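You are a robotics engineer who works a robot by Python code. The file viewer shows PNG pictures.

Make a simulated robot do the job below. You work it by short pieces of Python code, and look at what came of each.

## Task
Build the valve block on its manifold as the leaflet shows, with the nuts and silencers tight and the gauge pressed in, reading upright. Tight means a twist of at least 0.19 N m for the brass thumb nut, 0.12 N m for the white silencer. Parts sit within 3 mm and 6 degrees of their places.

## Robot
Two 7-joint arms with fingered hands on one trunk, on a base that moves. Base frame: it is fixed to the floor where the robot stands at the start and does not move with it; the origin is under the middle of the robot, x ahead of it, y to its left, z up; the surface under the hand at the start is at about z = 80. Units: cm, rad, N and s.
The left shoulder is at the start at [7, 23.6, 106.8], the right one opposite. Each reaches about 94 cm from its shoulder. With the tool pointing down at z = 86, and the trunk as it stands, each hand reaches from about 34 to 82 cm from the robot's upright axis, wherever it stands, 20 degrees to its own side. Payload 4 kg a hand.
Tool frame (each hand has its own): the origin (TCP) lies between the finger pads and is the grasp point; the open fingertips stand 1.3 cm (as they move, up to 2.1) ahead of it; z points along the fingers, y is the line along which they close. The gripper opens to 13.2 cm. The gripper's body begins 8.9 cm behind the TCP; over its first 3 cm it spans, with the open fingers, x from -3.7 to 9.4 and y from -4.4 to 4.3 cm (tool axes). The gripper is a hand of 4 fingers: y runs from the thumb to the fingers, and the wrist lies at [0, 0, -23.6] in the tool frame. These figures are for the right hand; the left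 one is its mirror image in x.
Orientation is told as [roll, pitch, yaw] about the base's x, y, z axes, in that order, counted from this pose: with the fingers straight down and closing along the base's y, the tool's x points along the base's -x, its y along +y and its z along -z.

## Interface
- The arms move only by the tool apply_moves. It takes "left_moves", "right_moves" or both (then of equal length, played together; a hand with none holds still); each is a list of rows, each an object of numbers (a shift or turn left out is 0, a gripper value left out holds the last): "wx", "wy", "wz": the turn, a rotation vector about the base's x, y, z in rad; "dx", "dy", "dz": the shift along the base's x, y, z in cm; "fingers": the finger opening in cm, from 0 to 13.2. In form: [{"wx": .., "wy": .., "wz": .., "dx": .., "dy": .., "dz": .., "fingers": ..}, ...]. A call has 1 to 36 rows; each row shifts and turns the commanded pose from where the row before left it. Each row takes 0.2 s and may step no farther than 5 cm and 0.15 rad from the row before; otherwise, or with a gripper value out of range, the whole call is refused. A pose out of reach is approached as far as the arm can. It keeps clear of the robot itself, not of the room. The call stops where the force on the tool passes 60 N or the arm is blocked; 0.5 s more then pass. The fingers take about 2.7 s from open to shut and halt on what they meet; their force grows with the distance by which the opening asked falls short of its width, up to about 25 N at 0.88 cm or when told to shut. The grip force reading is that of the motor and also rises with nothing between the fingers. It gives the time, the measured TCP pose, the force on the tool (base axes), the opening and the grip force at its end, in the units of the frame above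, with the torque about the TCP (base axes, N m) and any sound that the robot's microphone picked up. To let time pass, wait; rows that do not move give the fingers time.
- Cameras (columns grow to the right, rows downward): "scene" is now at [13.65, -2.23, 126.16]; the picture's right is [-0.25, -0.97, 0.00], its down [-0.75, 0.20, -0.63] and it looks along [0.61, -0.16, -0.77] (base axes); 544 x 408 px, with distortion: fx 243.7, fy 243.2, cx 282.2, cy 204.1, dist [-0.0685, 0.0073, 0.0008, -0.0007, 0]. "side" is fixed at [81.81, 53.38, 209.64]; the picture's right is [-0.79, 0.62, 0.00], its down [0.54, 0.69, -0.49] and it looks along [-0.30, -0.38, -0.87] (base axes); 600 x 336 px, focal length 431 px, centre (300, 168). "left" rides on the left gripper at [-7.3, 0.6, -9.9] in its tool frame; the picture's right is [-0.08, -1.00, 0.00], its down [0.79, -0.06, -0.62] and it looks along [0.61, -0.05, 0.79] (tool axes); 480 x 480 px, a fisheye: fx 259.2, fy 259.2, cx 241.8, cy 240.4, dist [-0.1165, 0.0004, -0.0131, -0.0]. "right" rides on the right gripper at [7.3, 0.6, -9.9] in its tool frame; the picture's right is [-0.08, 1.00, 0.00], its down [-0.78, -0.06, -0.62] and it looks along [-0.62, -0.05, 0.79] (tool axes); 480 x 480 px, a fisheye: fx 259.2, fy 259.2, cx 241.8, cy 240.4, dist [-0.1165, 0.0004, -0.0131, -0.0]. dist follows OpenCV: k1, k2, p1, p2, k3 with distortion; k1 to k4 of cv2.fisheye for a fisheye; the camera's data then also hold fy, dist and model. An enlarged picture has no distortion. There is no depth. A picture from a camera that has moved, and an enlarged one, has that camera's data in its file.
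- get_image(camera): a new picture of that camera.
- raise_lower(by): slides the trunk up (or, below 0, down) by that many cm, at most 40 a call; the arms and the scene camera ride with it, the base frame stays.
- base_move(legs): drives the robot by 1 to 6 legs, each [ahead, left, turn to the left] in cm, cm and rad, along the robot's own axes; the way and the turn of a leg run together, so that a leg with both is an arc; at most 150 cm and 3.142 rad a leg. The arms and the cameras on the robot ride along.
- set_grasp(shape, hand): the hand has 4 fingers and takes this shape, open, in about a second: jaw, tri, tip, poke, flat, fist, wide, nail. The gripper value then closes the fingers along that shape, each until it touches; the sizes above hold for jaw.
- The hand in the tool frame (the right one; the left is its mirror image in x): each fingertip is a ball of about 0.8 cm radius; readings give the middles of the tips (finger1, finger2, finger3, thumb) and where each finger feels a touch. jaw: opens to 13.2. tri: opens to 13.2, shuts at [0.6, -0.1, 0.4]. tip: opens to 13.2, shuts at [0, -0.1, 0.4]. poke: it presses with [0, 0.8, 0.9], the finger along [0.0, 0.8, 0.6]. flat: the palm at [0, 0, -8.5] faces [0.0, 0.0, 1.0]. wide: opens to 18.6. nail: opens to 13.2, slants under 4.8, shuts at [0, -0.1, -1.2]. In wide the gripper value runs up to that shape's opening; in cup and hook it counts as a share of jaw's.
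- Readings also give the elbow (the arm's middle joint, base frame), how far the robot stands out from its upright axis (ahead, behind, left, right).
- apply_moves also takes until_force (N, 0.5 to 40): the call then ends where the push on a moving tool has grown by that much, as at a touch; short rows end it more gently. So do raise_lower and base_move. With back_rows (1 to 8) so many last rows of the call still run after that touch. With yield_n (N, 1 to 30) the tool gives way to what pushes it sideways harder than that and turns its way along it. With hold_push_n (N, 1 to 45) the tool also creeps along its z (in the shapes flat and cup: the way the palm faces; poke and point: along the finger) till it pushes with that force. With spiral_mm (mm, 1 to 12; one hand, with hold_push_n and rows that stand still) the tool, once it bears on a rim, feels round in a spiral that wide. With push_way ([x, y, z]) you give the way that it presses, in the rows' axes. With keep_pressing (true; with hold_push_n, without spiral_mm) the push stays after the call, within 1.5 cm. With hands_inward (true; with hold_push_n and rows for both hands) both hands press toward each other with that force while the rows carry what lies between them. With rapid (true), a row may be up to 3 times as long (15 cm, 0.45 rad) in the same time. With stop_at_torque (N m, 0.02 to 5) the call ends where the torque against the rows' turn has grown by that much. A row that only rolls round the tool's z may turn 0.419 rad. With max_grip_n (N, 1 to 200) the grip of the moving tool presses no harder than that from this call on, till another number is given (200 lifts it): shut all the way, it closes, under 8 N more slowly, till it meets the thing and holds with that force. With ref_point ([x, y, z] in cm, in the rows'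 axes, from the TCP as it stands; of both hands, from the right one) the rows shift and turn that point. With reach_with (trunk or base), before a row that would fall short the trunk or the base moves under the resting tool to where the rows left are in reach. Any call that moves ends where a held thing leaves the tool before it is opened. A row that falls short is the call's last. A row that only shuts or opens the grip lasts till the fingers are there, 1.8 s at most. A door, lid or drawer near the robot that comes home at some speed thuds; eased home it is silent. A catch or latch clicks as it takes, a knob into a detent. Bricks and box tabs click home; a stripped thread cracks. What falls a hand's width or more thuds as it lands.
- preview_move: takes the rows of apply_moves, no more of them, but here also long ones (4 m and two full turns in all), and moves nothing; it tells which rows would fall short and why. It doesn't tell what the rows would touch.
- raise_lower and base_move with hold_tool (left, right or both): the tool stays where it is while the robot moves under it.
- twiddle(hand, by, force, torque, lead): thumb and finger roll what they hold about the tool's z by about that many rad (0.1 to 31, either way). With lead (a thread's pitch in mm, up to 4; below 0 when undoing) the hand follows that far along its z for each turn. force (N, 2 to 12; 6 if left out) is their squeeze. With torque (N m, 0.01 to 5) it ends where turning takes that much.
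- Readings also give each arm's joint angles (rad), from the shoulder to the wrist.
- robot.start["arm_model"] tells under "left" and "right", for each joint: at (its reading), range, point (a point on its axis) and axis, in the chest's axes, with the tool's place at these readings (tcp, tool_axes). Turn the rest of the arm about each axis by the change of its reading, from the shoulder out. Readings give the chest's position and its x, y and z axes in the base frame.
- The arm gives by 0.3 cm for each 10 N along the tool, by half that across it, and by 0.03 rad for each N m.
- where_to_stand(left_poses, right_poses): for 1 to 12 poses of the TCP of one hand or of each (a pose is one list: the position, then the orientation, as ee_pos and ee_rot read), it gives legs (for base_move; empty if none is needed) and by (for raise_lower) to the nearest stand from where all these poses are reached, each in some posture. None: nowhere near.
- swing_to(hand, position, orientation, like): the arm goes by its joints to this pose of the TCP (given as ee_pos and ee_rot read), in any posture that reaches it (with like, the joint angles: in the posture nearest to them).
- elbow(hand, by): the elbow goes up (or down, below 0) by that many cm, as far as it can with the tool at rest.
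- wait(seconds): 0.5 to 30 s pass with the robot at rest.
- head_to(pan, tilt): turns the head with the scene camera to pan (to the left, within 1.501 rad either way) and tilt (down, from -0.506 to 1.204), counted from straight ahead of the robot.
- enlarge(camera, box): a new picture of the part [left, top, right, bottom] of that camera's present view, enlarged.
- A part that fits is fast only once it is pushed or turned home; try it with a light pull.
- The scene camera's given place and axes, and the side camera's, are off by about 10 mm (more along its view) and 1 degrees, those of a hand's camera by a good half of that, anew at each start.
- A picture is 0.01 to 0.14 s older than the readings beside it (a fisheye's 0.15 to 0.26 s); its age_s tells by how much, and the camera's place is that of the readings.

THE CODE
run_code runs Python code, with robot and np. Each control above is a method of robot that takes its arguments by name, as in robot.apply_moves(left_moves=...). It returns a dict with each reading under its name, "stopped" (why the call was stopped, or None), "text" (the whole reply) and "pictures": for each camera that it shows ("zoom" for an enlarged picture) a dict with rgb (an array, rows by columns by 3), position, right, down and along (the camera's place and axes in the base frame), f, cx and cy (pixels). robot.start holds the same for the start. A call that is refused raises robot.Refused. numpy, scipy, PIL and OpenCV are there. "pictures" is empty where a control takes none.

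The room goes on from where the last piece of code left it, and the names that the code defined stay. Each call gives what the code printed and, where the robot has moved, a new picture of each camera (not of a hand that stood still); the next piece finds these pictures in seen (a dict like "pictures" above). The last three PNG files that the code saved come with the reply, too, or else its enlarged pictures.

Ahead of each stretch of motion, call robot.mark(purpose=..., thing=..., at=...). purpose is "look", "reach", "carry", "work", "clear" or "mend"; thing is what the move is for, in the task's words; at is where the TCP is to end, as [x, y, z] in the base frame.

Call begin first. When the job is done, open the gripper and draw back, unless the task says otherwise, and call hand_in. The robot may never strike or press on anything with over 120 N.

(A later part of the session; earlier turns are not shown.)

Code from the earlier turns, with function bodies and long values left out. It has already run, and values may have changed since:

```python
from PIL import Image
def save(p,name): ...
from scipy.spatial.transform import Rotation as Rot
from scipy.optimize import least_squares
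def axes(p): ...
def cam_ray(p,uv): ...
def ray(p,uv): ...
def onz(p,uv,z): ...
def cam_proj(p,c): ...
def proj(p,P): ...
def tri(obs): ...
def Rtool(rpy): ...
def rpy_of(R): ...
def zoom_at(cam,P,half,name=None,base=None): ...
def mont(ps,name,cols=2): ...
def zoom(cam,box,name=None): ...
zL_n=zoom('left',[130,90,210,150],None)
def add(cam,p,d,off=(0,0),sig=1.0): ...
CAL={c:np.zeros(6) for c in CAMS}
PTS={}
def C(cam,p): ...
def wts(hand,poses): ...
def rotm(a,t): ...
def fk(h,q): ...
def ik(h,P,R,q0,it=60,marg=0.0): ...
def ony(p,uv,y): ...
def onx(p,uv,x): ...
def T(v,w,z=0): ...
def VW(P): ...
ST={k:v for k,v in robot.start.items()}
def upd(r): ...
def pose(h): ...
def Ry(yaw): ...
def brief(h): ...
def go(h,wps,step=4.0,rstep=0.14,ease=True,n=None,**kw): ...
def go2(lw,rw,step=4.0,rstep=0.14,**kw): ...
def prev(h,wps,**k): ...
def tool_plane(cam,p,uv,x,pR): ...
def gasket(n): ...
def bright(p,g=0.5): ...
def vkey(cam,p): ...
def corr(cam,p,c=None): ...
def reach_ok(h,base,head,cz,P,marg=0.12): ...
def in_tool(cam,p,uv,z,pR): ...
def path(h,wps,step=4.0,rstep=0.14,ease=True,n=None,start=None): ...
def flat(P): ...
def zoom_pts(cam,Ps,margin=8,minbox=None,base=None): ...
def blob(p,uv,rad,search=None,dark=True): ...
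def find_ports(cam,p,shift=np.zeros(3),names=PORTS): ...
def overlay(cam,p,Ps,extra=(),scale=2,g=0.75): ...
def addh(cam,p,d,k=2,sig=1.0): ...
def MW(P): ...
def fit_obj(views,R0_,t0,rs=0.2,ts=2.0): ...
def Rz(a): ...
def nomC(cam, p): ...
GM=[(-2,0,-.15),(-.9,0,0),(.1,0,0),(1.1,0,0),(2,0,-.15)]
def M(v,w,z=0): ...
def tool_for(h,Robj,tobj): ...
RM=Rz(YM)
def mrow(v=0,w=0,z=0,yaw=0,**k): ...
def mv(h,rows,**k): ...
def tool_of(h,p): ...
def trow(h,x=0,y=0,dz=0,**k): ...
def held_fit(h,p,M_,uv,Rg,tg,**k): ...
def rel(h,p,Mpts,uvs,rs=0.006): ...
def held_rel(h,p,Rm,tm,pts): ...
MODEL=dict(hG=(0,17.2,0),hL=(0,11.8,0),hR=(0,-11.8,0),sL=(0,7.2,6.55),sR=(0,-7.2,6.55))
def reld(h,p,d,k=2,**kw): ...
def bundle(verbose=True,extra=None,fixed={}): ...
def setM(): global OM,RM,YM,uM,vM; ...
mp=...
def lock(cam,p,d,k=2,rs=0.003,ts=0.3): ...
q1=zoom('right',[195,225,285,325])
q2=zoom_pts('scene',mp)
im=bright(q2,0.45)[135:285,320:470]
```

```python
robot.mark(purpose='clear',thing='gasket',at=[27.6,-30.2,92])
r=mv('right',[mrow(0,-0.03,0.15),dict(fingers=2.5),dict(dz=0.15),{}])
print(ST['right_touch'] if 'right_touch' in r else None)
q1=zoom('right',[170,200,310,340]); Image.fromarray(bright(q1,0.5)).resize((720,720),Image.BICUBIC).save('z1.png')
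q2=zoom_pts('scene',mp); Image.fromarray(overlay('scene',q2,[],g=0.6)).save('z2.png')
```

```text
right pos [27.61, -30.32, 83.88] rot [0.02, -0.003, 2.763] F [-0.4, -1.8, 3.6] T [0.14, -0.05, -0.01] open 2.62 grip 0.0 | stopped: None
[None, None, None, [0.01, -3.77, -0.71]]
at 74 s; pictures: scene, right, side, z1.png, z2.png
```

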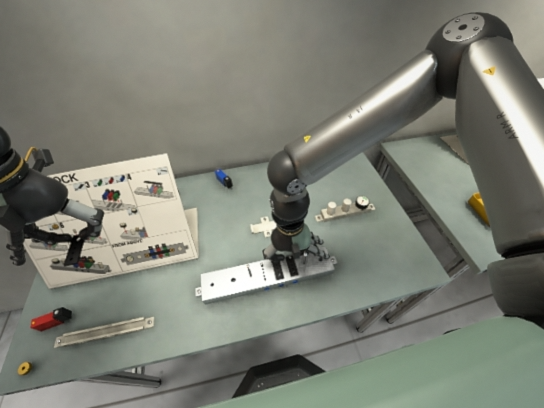

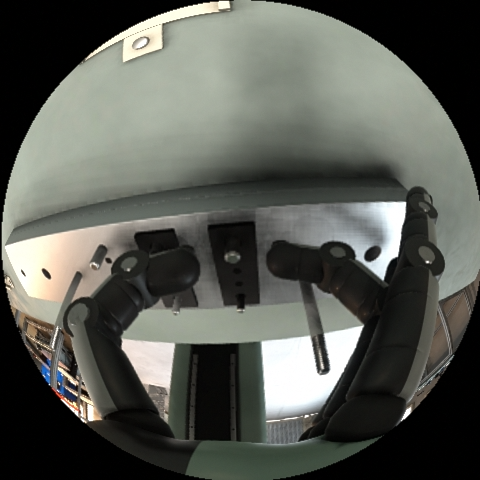

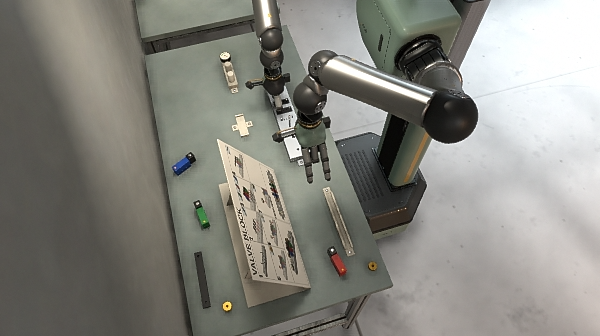

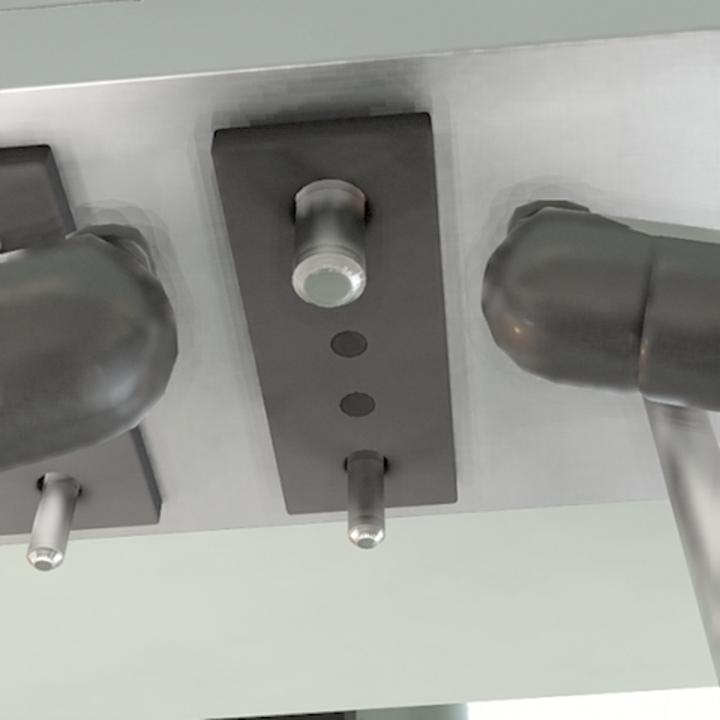

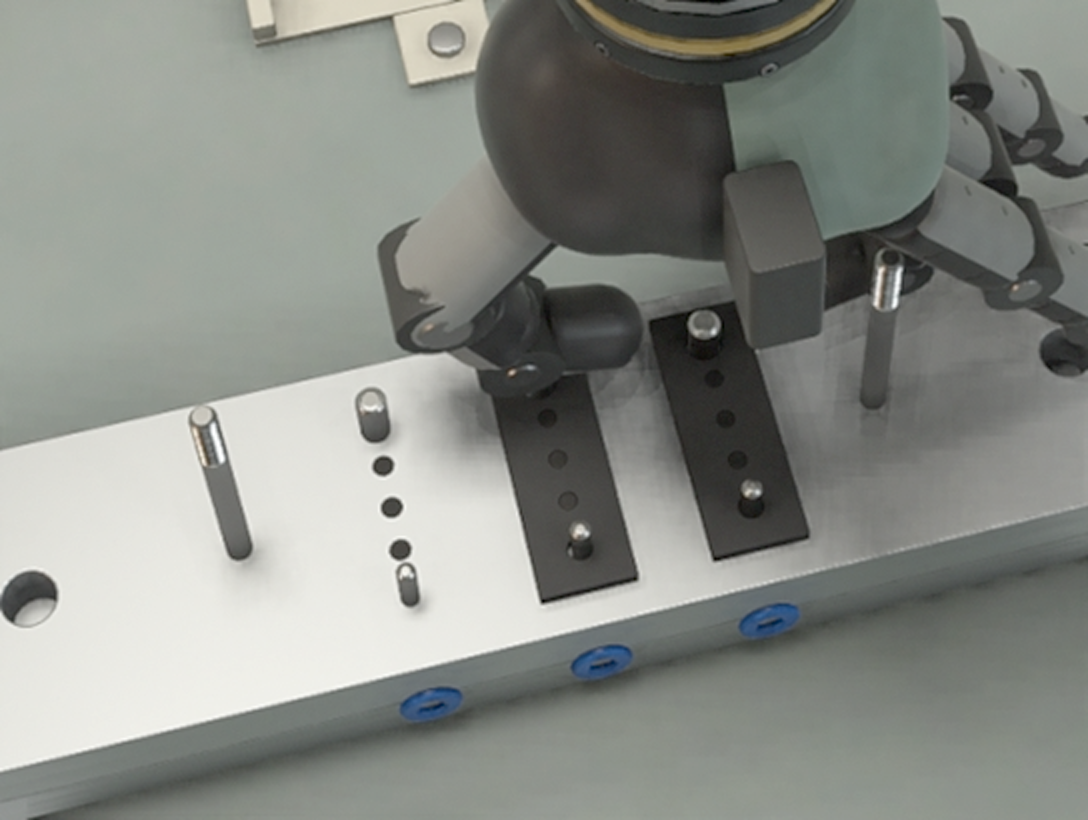

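```python
P,R=tool_for('left',RM,M(0,3.8,2.7)); print(P,rpy_of(R),MW(P))
p0=pose('right')[0]
rw=[(p0+[0,0,8.5],None,None),(T(39,-30,96),Ry(2.2),None),(T(40,-38,96),Ry(1.66),None)]
lw=[(P+T(0,6,10),R,None),(P+[0,0,7],None,None)]
n=max(len(path('left',lw)),len(path('right',rw)))
print(robot.preview_move(left_moves=path('left',lw,n=n),right_moves=path('right',rw,n=n))['text'])
robot.mark(purpose='carry',thing='gasket',at=list(P-[0,0,1.5]))
r=go2(lw,rw); print(ST['left_joint angles'],ST['left_fingertips'])
q1=zoom('left',[130,80,350,300]); Image.fromarray(overlay('left',q1,[M(*MODEL[n]) for n in MODEL],g=0.6)).save('z1.png')
```

```text
[ 30.546 -22.887  85.173] [ 0.011  0.014 -0.372] [2.112 3.966 2.28 ]
every row is in reach
left fingertips at the last pose, as now bent (base frame): [[35.7, -15.9, 92.1], [31.1, -21.5, 93.3], [31.8, -13.3, 92.6], [29.9, -24.5, 93.4]]
right fingertips at the last pose, as now bent (base frame): [[14.5, -53.0, 96.2], [21.3, -50.1, 97.0], [14.0, -48.4, 96.2], [25.9, -49.7, 97.2]]
left pos [30.79, -22.72, 92.22] rot [0.011, 0.014, -0.37] F [0.2, 0.8, 0.0] T [0.02, -0.03, -0.01] open 1.46 grip 4.9 | stopped: None
right pos [23.37, -49.98, 95.86] rot [0.009, -0.004, 1.662] F [0.2, -0.2, -0.4] T [0.0, -0.01, -0.05] open 2.5 grip 0.0 | stopped: None
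[2.046, 0.049, -2.079, 1.915, -0.974, 0.305, -1.304] [[-2.32, 8.16, 0.24], [-0.03, 1.41, -1.04], [2.25, 9.17, -0.3], [0.01, -1.91, -1.15]]
at 78 s; pictures: scene, right, left, side, z1.png
```

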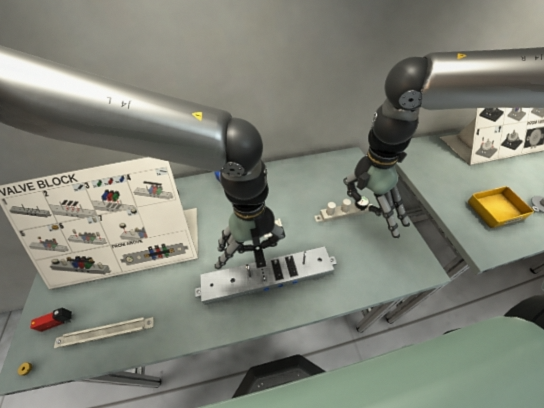

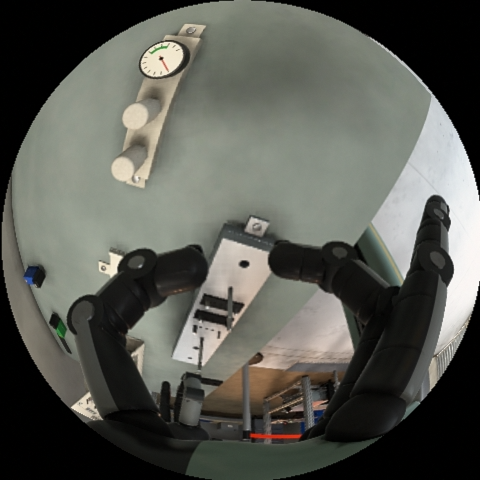

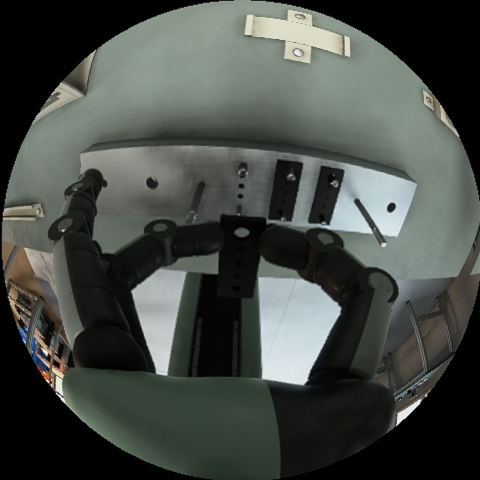

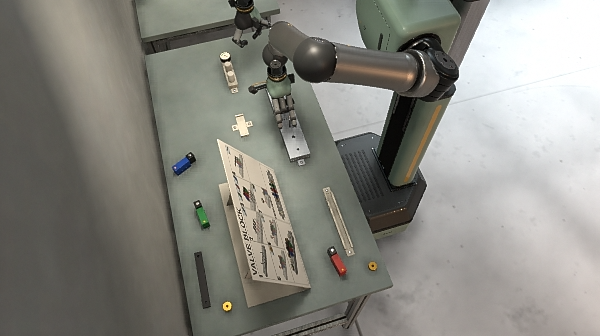

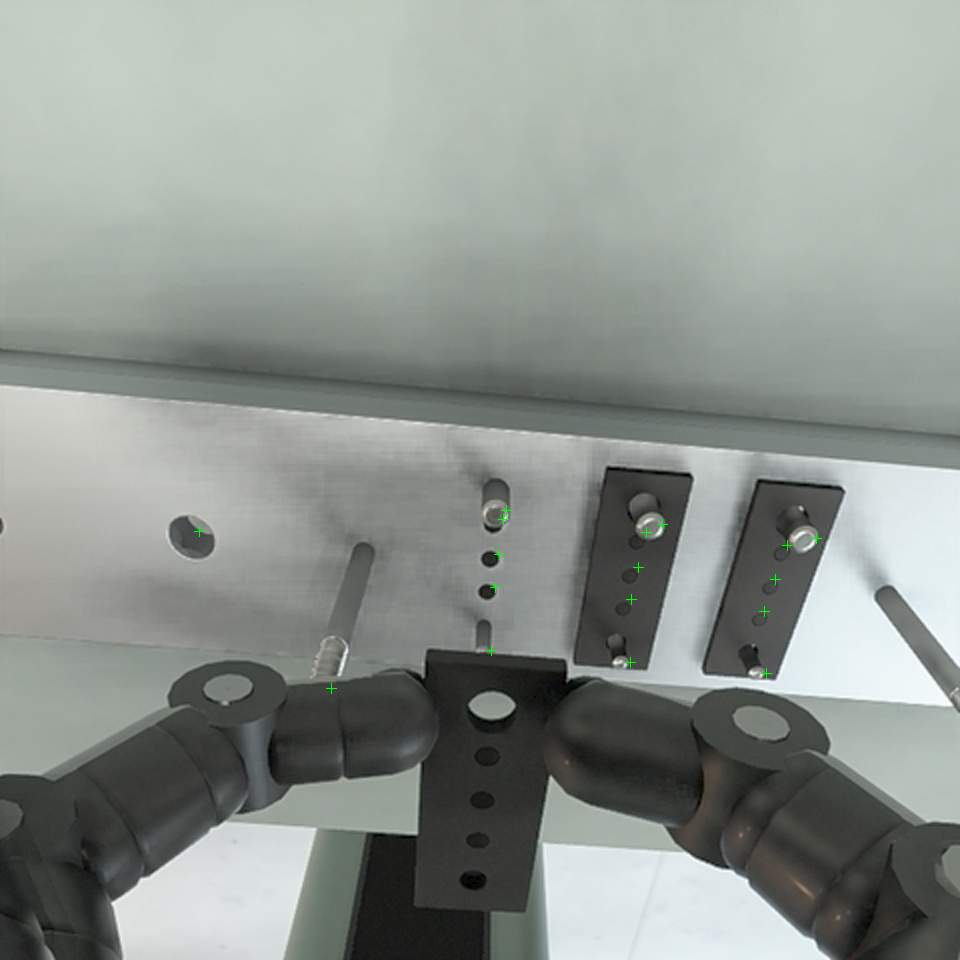

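```python
d=dict(p1m=(490,559),p1n=(487,591.5),hL=(191.5,537),B1=(495,515),B2=(651,526),B3=(805,540),S2=(621,663),S3=(758,674))
Kl=lock('left',q1,d)
addh('left',q1,d)
GML=GM+[(-2.9,1.1,0),(-2.9,-1.1,0),(2.9,1.1,-.3),(2.9,-1.1,-.3)]
gL=zoom('left',[190,200,300,310]); Image.fromarray(bright(gL,0.5)).resize((960,960),Image.BICUBIC).save('z1.png')
def relock(K,p,p0):
    """carry a locked pose over to another enlargement of the same view"""
    q=dict(K); q.update(f=p['f'],cx=p['cx'],cy=p['cy']); return q
R,t,e=fit_obj([(relock(Kl,gL,q1),GML,np.array([(404,738),(415,651),(427.5,543),(440.5,425),(453,289),(246,826),(543,846),(280,135),(657,164)])/2)],np.eye(3),np.array([0,3.8,9.7]))
print(e,t,Rot.from_matrix(R).as_euler('xyz'),t+R@[2,0,-.3],t+R@[-2,0,-.3])
sil_a=zoom('right',[100,85,185,195],'z2.png'); gau_a=zoom('right',[130,20,215,100],'z3.png')
```

```text
left lock rms 0.37 [-0.002 -0.001 -0.005  0.11  -0.265  0.018]
0.9128579635226227 [0.183 3.85  9.694] [ 0.     0.    -0.003] [2.183 3.844 9.394] [-1.817  3.857  9.394]
at 78 s; pictures: z1.png, z2.png, z3.png
```

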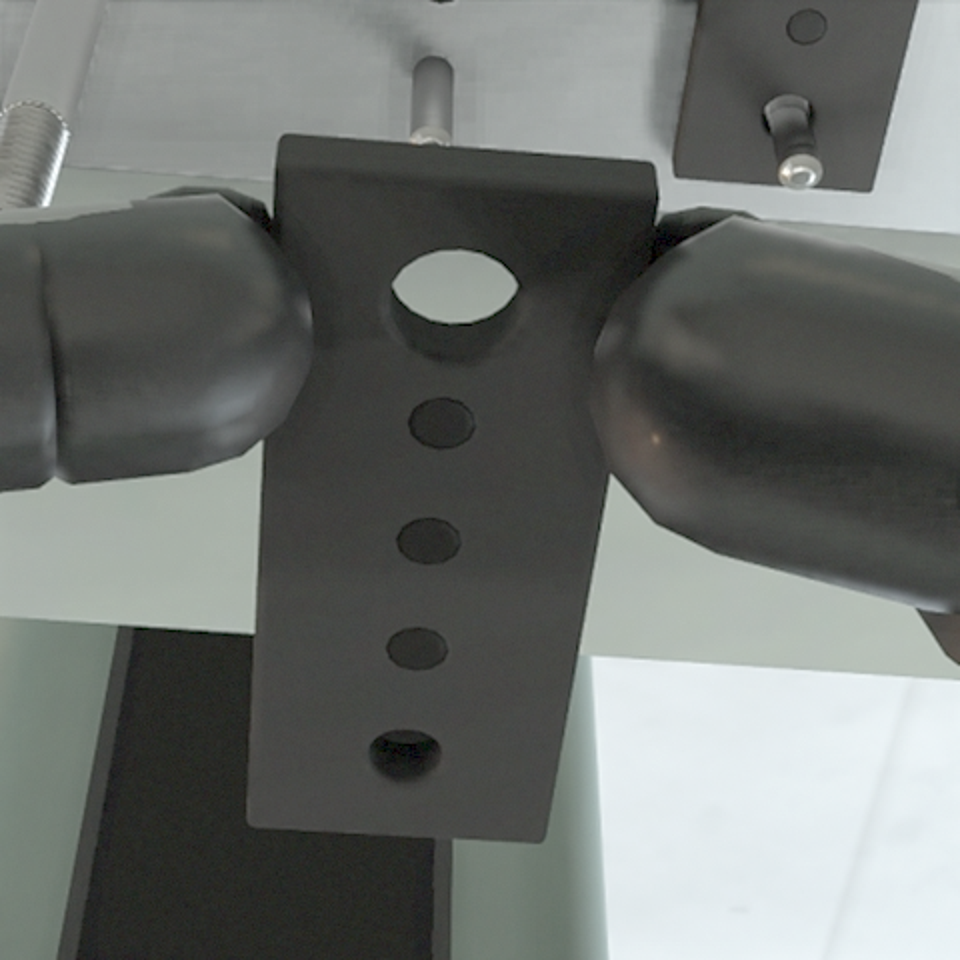

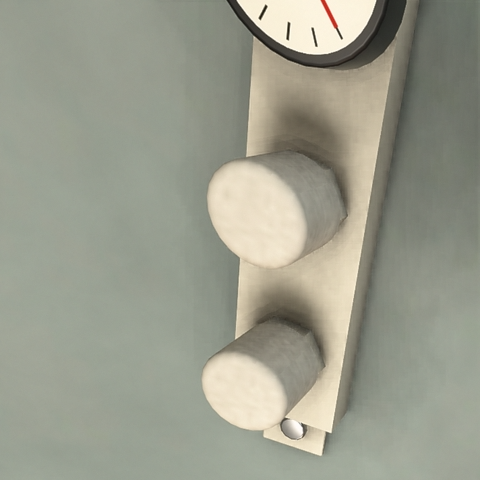

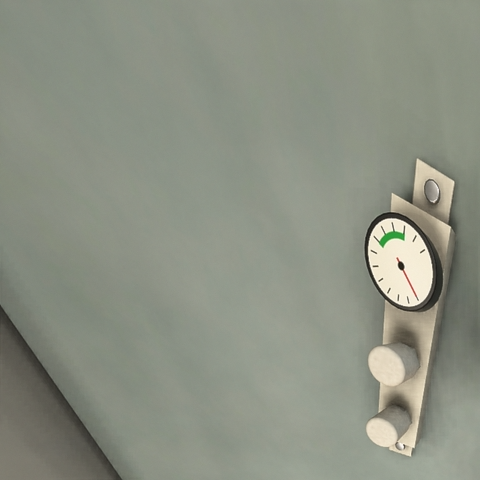

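```python
r=mv('left',[mrow(-0.18,-0.06,-1.1,0.003),mrow(z=-2.0),mrow(z=-2.0),mrow(z=-1.4),mrow(z=-0.55),mrow(z=-0.2)])
q1=zoom('left',[130,130,350,350]); Image.fromarray(overlay('left',q1,[M(*MODEL[n]) for n in MODEL],g=0.6)).save('z1.png')
q2=zoom_pts('scene',mp); Image.fromarray(overlay('scene',q2,[],g=0.6)).save('z2.png')
```

```text
left pos [30.28, -22.81, 84.91] rot [0.012, 0.013, -0.371] F [-0.1, 0.6, -0.4] T [0.03, -0.01, 0.02] open 1.46 grip 4.3 | stopped: None
at 79 s; pictures: scene, left, side, z1.png, z2.png
```

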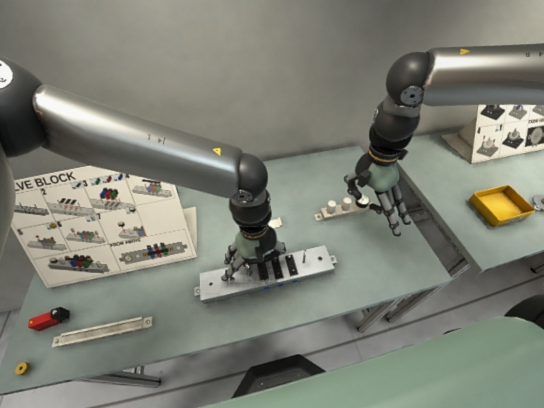

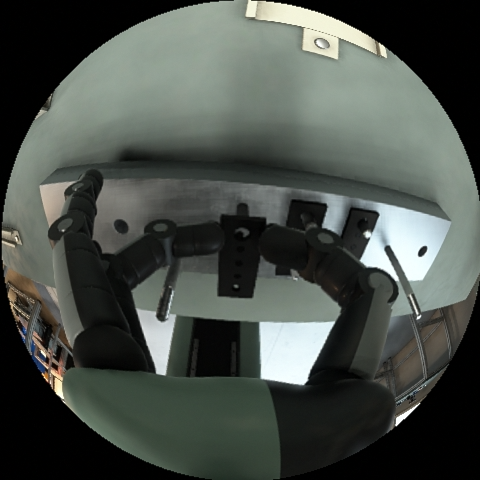

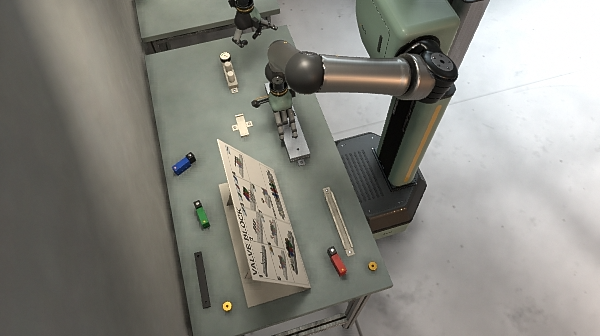

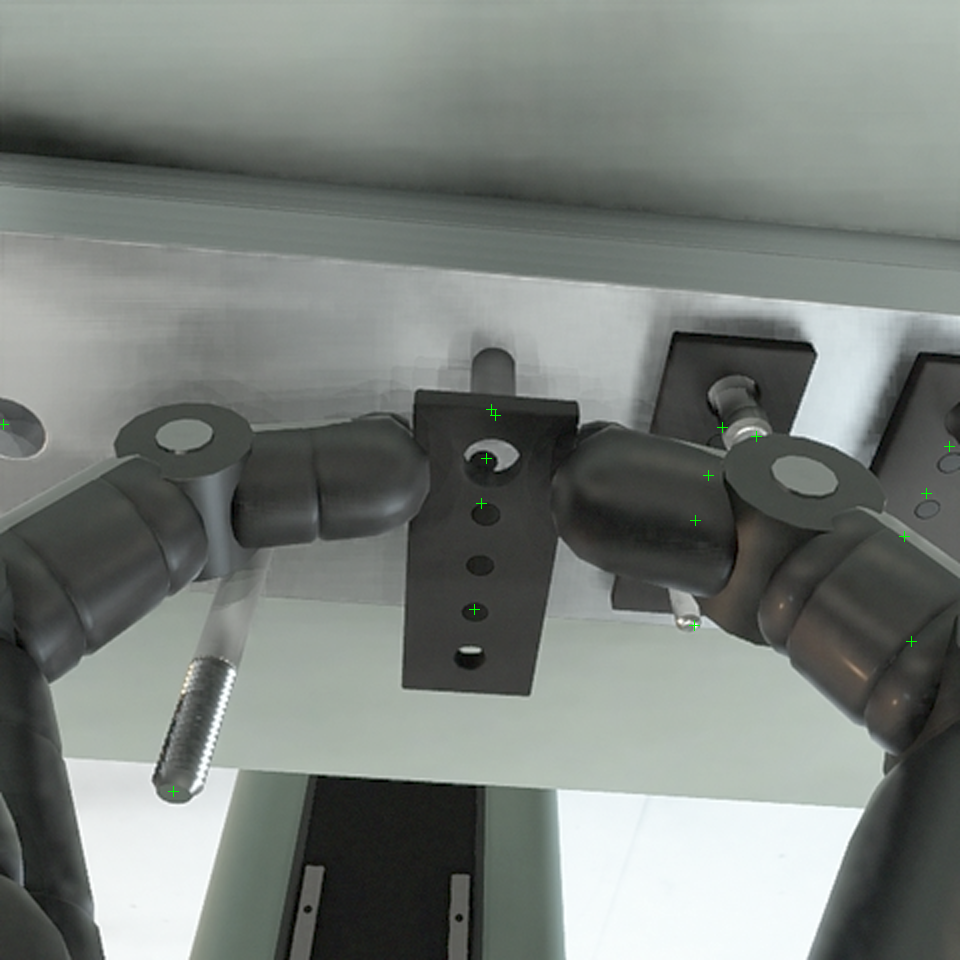

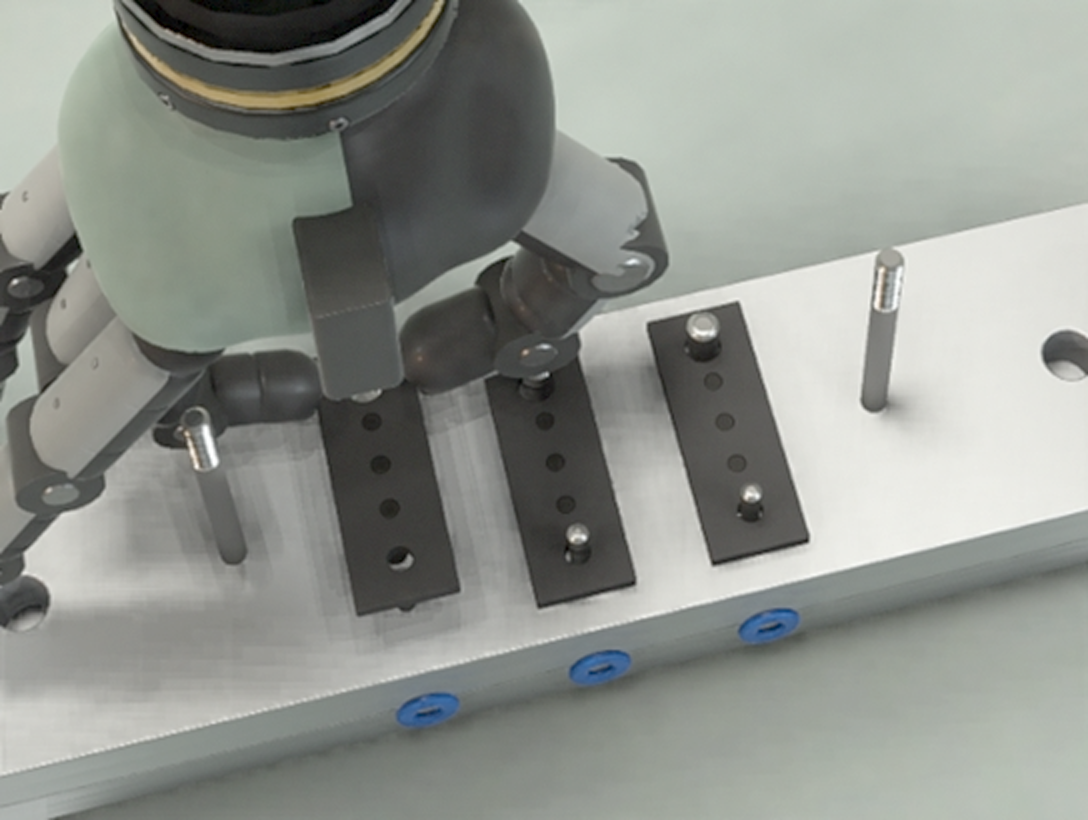

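```python
Ks=lock('scene',q2,dict(hL=(22,603),sL=(195,417),sR=(889,258),B3=(703,325),S3=(751.5,493),S2=(576.5,535),hR=(1069,354)))
Kl=lock('left',q1,{'B2':(746,437),'sL':(174,794),'S2':(688,626),(2,3.8,0):(493.5,368),'p1m':(481,466)})
R,t,e=fit_obj([(Ks,[(-2,0,-.15),(1.1,0,0),(.1,0,0),(-.9,0,0),(-2.9,1.1,-.3),(-2.9,-1.1,-.3)],np.array([(400.5,559.5),(371.5,421),(380.5,464),(389.5,507.5),(358,616),(460,593)])/2),(Kl,GML,np.array([(470.5,650),(474.5,611.5),(480,565.5),(485.5,514),(491,455),(402,688),(531,696),(416,389),(578,402)])/2)],np.eye(3),np.array([0,3.8,2.4]))
print(e,t,Rot.from_matrix(R).as_euler('xyz'),t+R@[2,0,-.3],t+R@[-2,0,-.3])
print([tri([(Ks,np.array(a)/2),(Kl,np.array(b)/2)]) for a,b in [((371.5,421),(485.5,514)),((389.5,507.5),(474.5,611.5))]])
```

```text
scene lock rms 0.64 [-0.    -0.002  0.001  0.004 -0.051 -0.068]
left lock rms 0.95 [-0.003 -0.    -0.003  0.19  -0.057  0.12 ]
0.425726617745309 [-0.031  3.769  2.466] [0.001 0.003 0.001] [1.968 3.771 2.16 ] [-2.032  3.768  2.171]
[(array([1.071, 3.771, 2.489]), [np.float64(0.003194834033924322), np.float64(0.0031948340339248574)]), (array([-0.934,  3.772,  2.492]), [np.float64(0.009577324038981842), np.float64(0.009577324038982536)])]
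at 79 s; pictures: none, as the robot has not moved
```

```python
r=mv('left',[mrow(0.03,0.03,-0.2),mrow(z=-0.22),mrow(z=-0.2),mrow(z=-0.18),mrow(z=-0.16),mrow(z=-0.14),{},{}],until_force=7)
print(ST.get('left_mean force'),ST['left_touch'])
q1=zoom('left',[190,200,300,310]); Image.fromarray(bright(q1,0.5)).resize((720,720),Image.BICUBIC).save('z1.png')
q2=zoom_pts('scene',mp); Image.fromarray(bright(q2,0.5)[170:330,120:280]).resize((720,720),Image.BICUBIC).save('z2.png')
```

```text
left pos [30.37, -22.79, 83.85] rot [0.012, 0.013, -0.373] F [0.5, -0.5, 0.1] T [0.0, 0.02, -0.02] open 1.46 grip 5.4 | stopped: None
[-0.25, -0.59, 0.81] [None, [0.04, 0.84, -0.39], None, [0.0, -1.32, -0.32]]
at 81 s; pictures: scene, left, side, z1.png, z2.png
```

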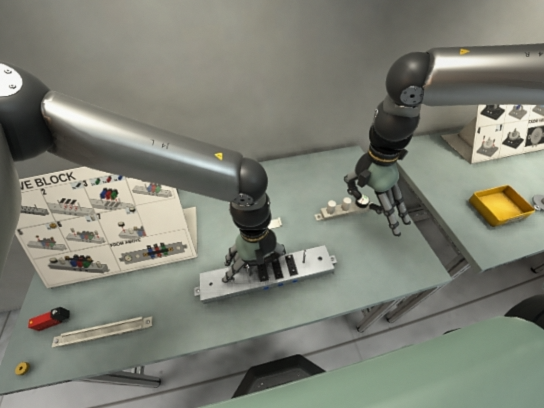

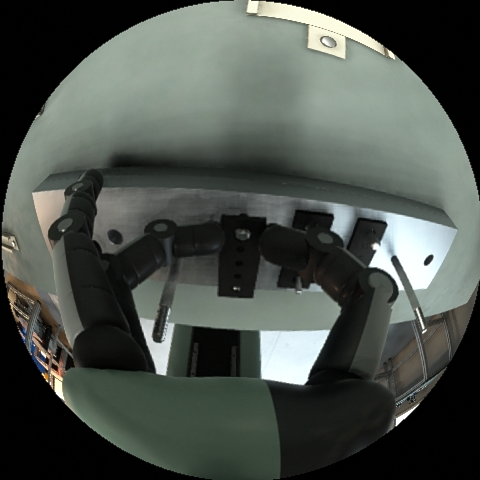

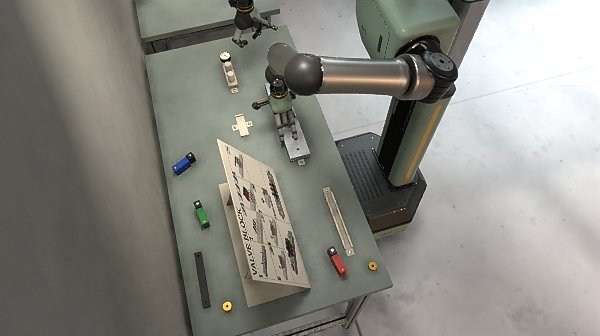

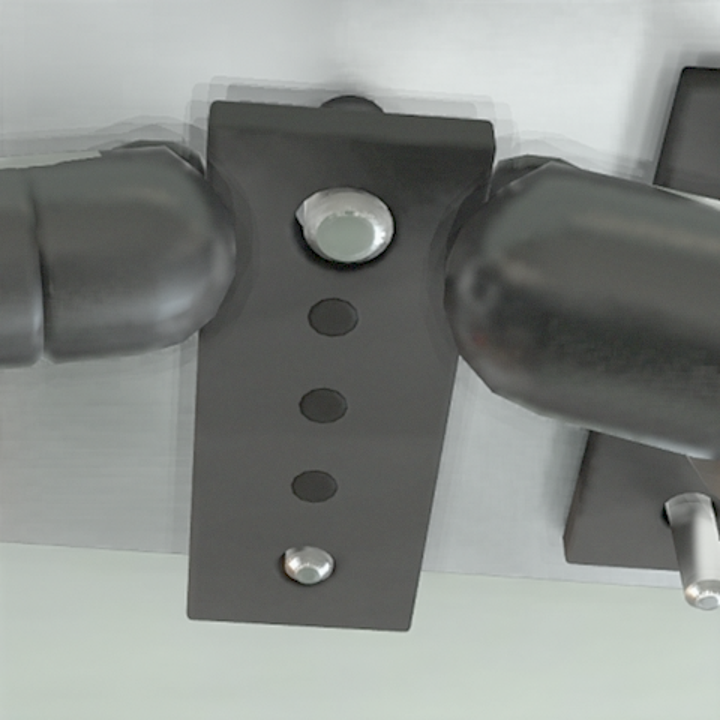

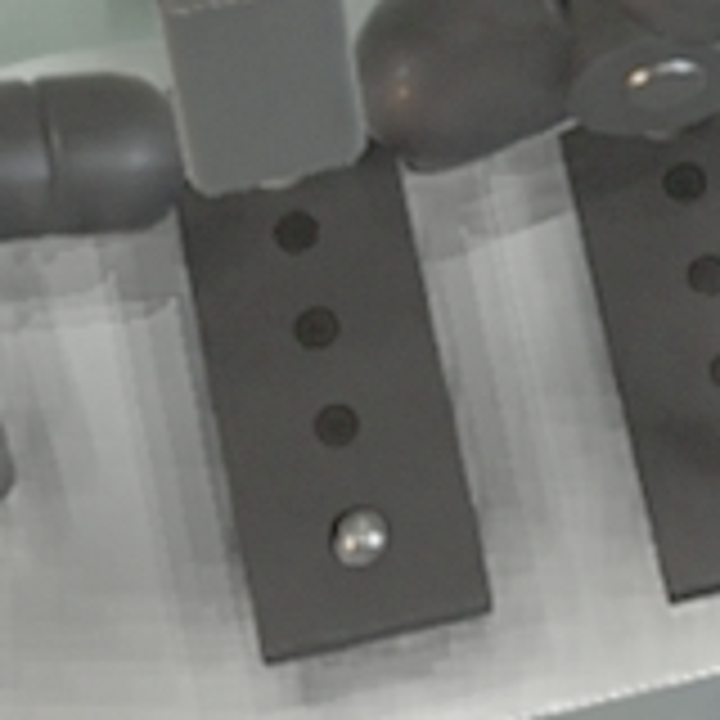

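```python
robot.mark(purpose='clear',thing='gasket',at=[30.4,-22.8,92.5])
r=mv('left',[dict(fingers=2.5),dict(dz=0.15),{}])
q0=zoom('left',[170,170,320,320])
r=mv('left',[dict(dz=0.8),dict(dz=1.8),dict(dz=2.4),dict(dz=2.4),dict(dz=1.4)])
q1=zoom('left',[190,110,370,290]); q2=zoom_pts('scene',mp)
mont([bright(q0,.6),bright(q1,.6)],'z1.png'); Image.fromarray(overlay('scene',q2,[],g=0.7)).save('z2.png')
```

```text
left pos [30.61, -22.61, 83.98] rot [0.012, 0.013, -0.371] F [0.2, 0.3, 0.3] T [-0.02, 0.04, 0.01] open 2.54 grip 0.0 | stopped: None
left pos [30.41, -22.57, 92.6] rot [0.012, 0.013, -0.371] F [-0.4, -0.6, -0.7] T [-0.02, -0.01, 0.02] open 2.51 grip 0.1 | stopped: None
at 84 s; pictures: scene, left, side, z1.png, z2.png
```

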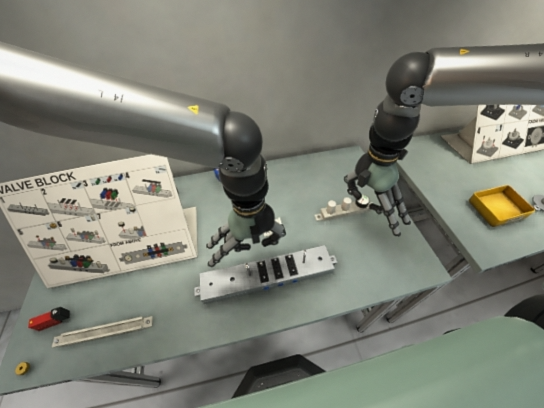

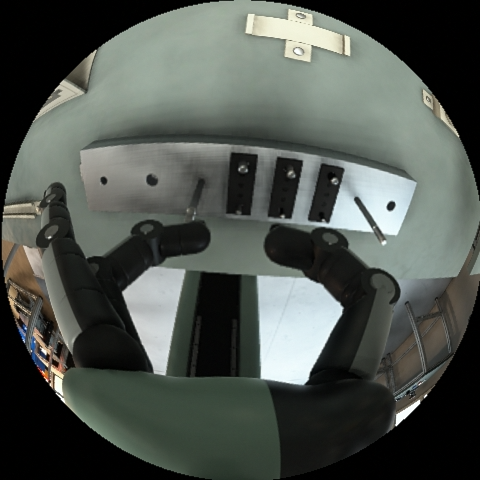

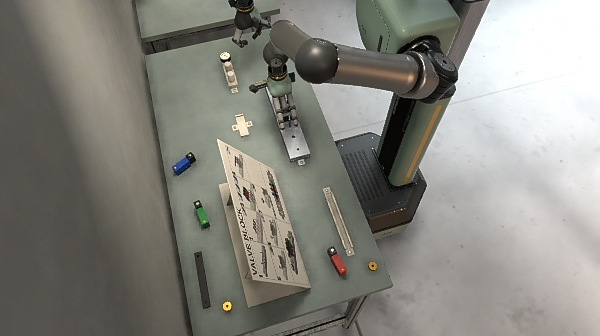

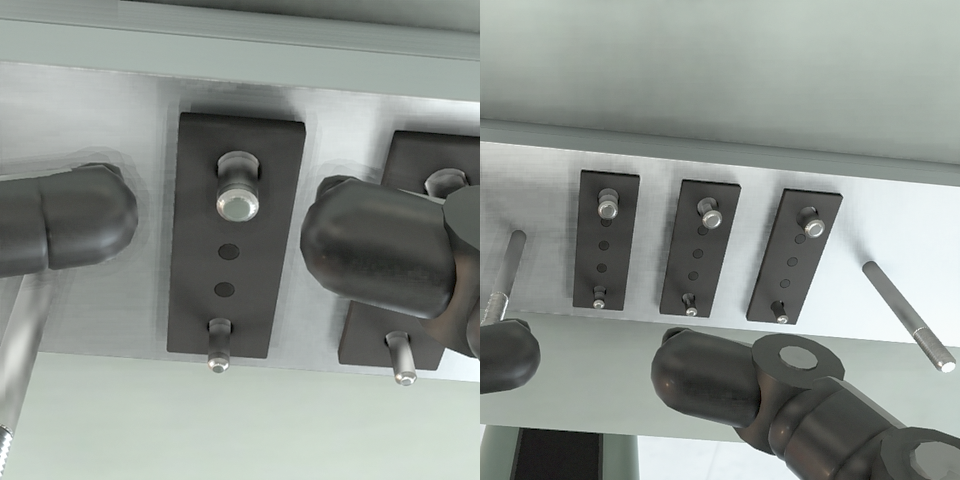

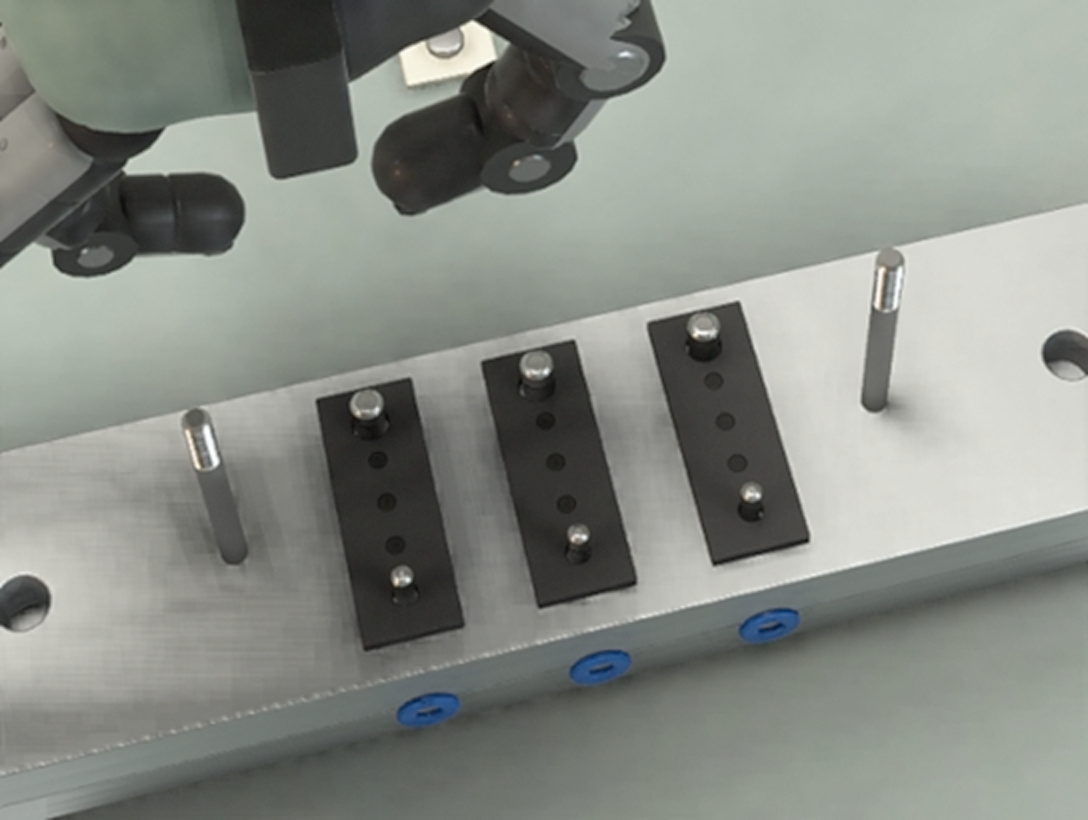

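```python
s=bundle(extra=flat,verbose=False); setM()
print(PTS['rcap'],PTS['rdot'],CAL['left'])
def valve(cap,dot):
    d=cap-dot; d[2]=0; d/=np.linalg.norm(d); c=dot+2.2*d; c[2]=79.95; return c,d,np.arctan2(d[1],d[0])
cv,dv,yv=valve(PTS['rcap'].copy(),PTS['rdot'].copy()); print(cv,dv,yv)
tgt=cv+1.2*dv
wps=[(T(33,14,94),None,10.5),([tgt[0],tgt[1]-3,91],Ry(yv+np.pi/2),None),([tgt[0],tgt[1],88.5],None,None)]
prev('left',wps+[([tgt[0],tgt[1],82.5],None,None)])
robot.mark(purpose='reach',thing='red valve',at=[tgt[0],tgt[1],82.7])
r=go('left',wps); print(ST['left_fingertips'],ST['left_joint angles'])
v1=zoom('left',[160,115,330,285]); Image.fromarray(bright(v1,0.6)).resize((960,960),Image.BICUBIC).save('z1.png')
v2=zoom_pts('scene',[cv+[0,0,2],cv+4*dv+[0,0,4],cv-3*dv]); Image.fromarray(overlay('scene',v2,[],g=0.6)).save('z2.png')
```

```text
[ 27.128 -25.76   82.897] -0.3715475027890885
[47.958 25.425 84.538] [49.166 31.591 83.539] [ 0.106  0.383 -0.586  0.01   0.007 -0.008]
[48.743 29.432 79.95 ] [-0.192 -0.981  0.   ] -1.764204537650417
every row is in reach
left fingertips at the last pose, as now bent (base frame): [[52.7, 37.7, 83.9], [48.9, 30.2, 83.8], [48.2, 38.5, 83.9], [48.1, 25.9, 83.9]]
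left pos [48.8, 28.04, 88.58] rot [0.004, 0.0, -0.194] F [0.3, 0.2, -0.5] T [-0.01, 0.02, -0.01] open 10.38 grip 0.0 | stopped: None
[[-2.25, 10.26, -1.24], [-0.01, 6.02, 0.52], [2.26, 10.18, -1.14], [-0.01, -6.23, 0.4]] [2.206, 1.468, -2.339, 1.845, -1.424, 0.017, -2.606]
at 89 s; pictures: scene, left, side, z1.png, z2.png
```

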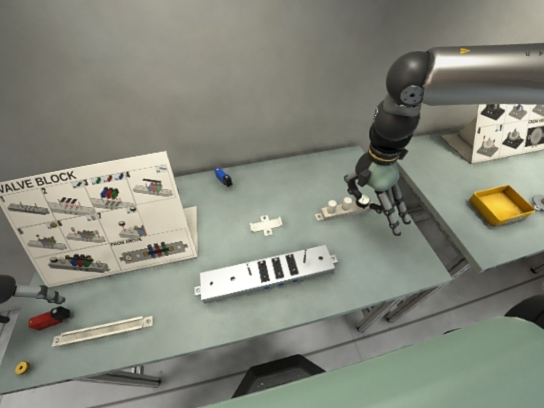

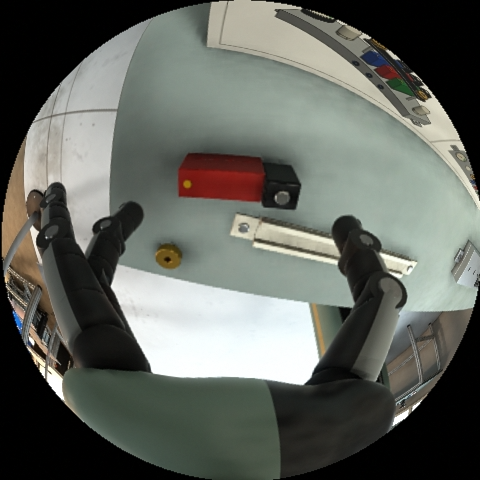

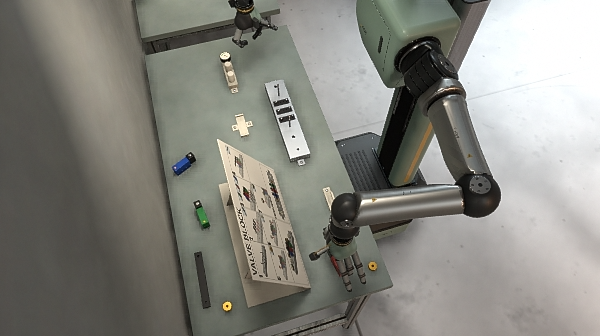

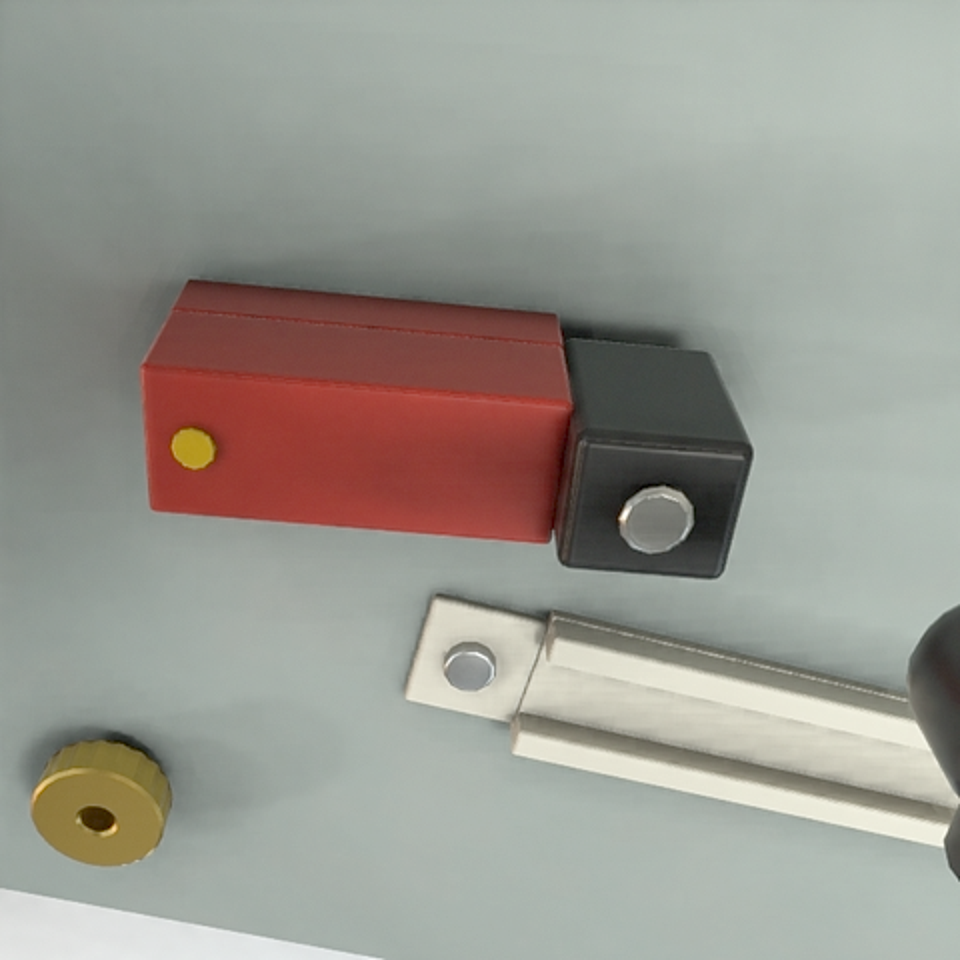

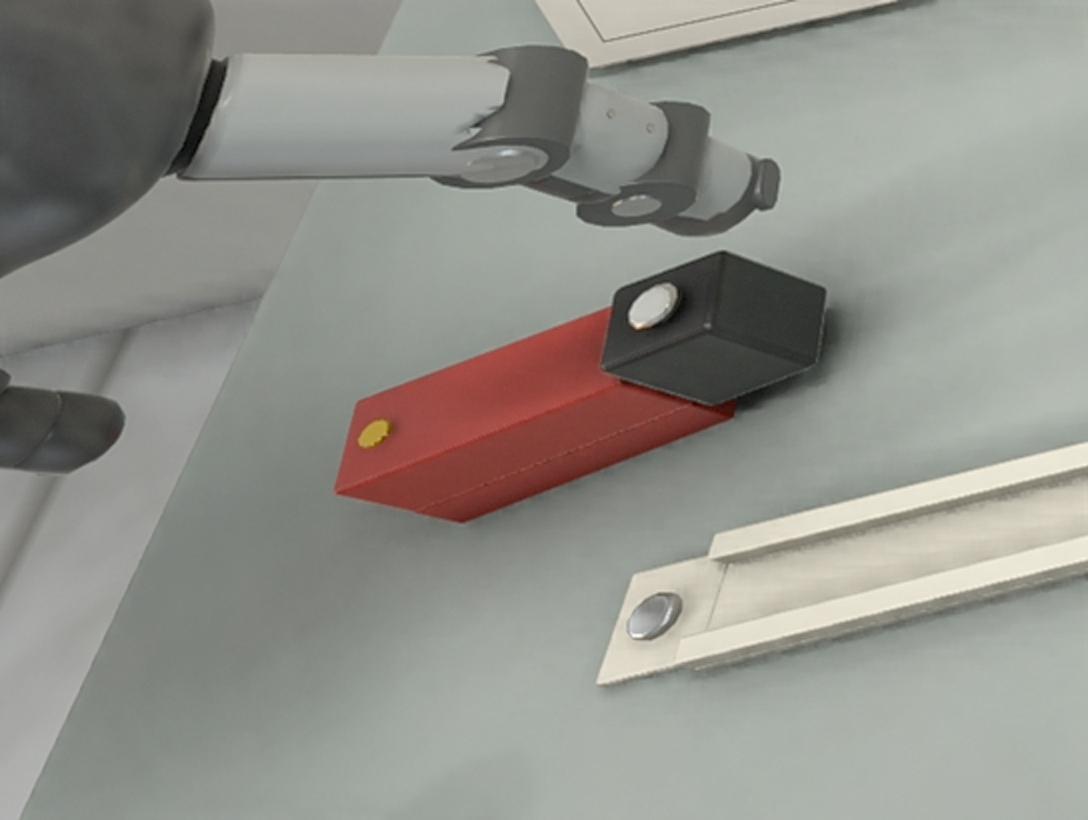

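```python
def vm(x):
    H,xd,zd,xc,zc,xe,ze,zb,L,W=x
    return dict(tfl=(-L,W,H),tfr=(-L,-W,H),tbl=(L,W,H),tbr=(L,-W,H),bfl=(-L,W,0),bfr=(-L,-W,0),bbl=(L,W,0),bbr=(L,-W,0),dot=(xd,0,zd),cap=(xc,0,zc),ctl=(xe,1.05,ze),ctr=(xe,-1.05,ze),cbl=(xe,1.05,zb))
o1=dict(tfl=(142,365),tfr=(151,511),tbl=(573,405),tbr=(551,544),bfl=(188,279),bbl=(557,313),dot=(194,448),cap=(657,523),ctl=(753,446),ctr=(721,579),cbl=(710,351))
o2=dict(tfl=(357,401),tfr=(333,492),bfr=(463,522),bbr=(734,417),dot=(374,433),cap=(651,306))
o3=dict(tfl=(251,64),tbl=(422,120),tbr=(412,191),tfr=(247,136),dot=(268,108),cap=(446.5,172))
views=[(nomC('left',v1),o1,2),(nomC('scene',v2),o2,2),(nomC('left',zL_n),o3,1)]
def res(x):
    m=vm(x[:10]); R=Rz(x[10]); r=[]
    for i,(Cc,o,k) in enumerate(views):
        P=np.array([m[n] for n in o])@R.T+x[11:14]+(0 if i==0 else x[11+3*i:14+3*i]); r.append((proj(Cc,P)-np.array(list(o.values()))/k).ravel())
    return np.concatenate(r+[x[14:]/0.15,[(x[8]-2.9)/0.01]])
s=least_squares(res,np.array([3.5,-2.2,3.55,4.1,4.6,5.3,4.4,0.6,2.9,1.1,yv,*cv,0,0,0,0,0,0])); print(s.x,np.sqrt((s.fun**2).mean()))
VM=vm(s.x[:10]); cv=s.x[11:14]; yv=s.x[10]; pp,RR=tool_of('left',v1); print(RR.T@(cv+Rz(yv)@[1.2,0,0]-pp),rpy_of(RR),yv+np.pi/2)
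```

```text
[ 3.549 -2.225  3.659  4.108  4.703  5.253  4.31   0.927  2.896  1.074 -1.767 48.85  29.316 79.778 -0.126  0.247  0.013 -0.111  0.158 -0.061] 0.6538420028203384
[0.166 0.045 8.728] [ 0.004  0.001 -0.196] -0.19648552981269396
at 89 s; pictures: none, as the robot has not moved
```

```python
r=mv('left',[trow('left',0.16,0.06,-1.2,wx=-0.004),dict(dz=-2.0),dict(dz=-1.7),dict(dz=-0.9)])
v0=zoom('left',[130,150,350,330]); Image.fromarray(bright(v0,0.6)).save('z0.png')
red=(v0['rgb'][...,0].astype(int)-v0['rgb'][...,1]>40); ys,xs=np.nonzero(red); print(xs.min(),xs.max(),ys.min(),ys.max())
```

```text
left pos [48.47, 28.16, 82.99] rot [-0.005, 0.001, -0.196] F [-0.3, 0.2, 0.8] T [-0.01, -0.04, 0.02] open 10.38 grip 0.1 | stopped: None
37 303 136 357
at 92 s; pictures: scene, left, side, z0.png
```

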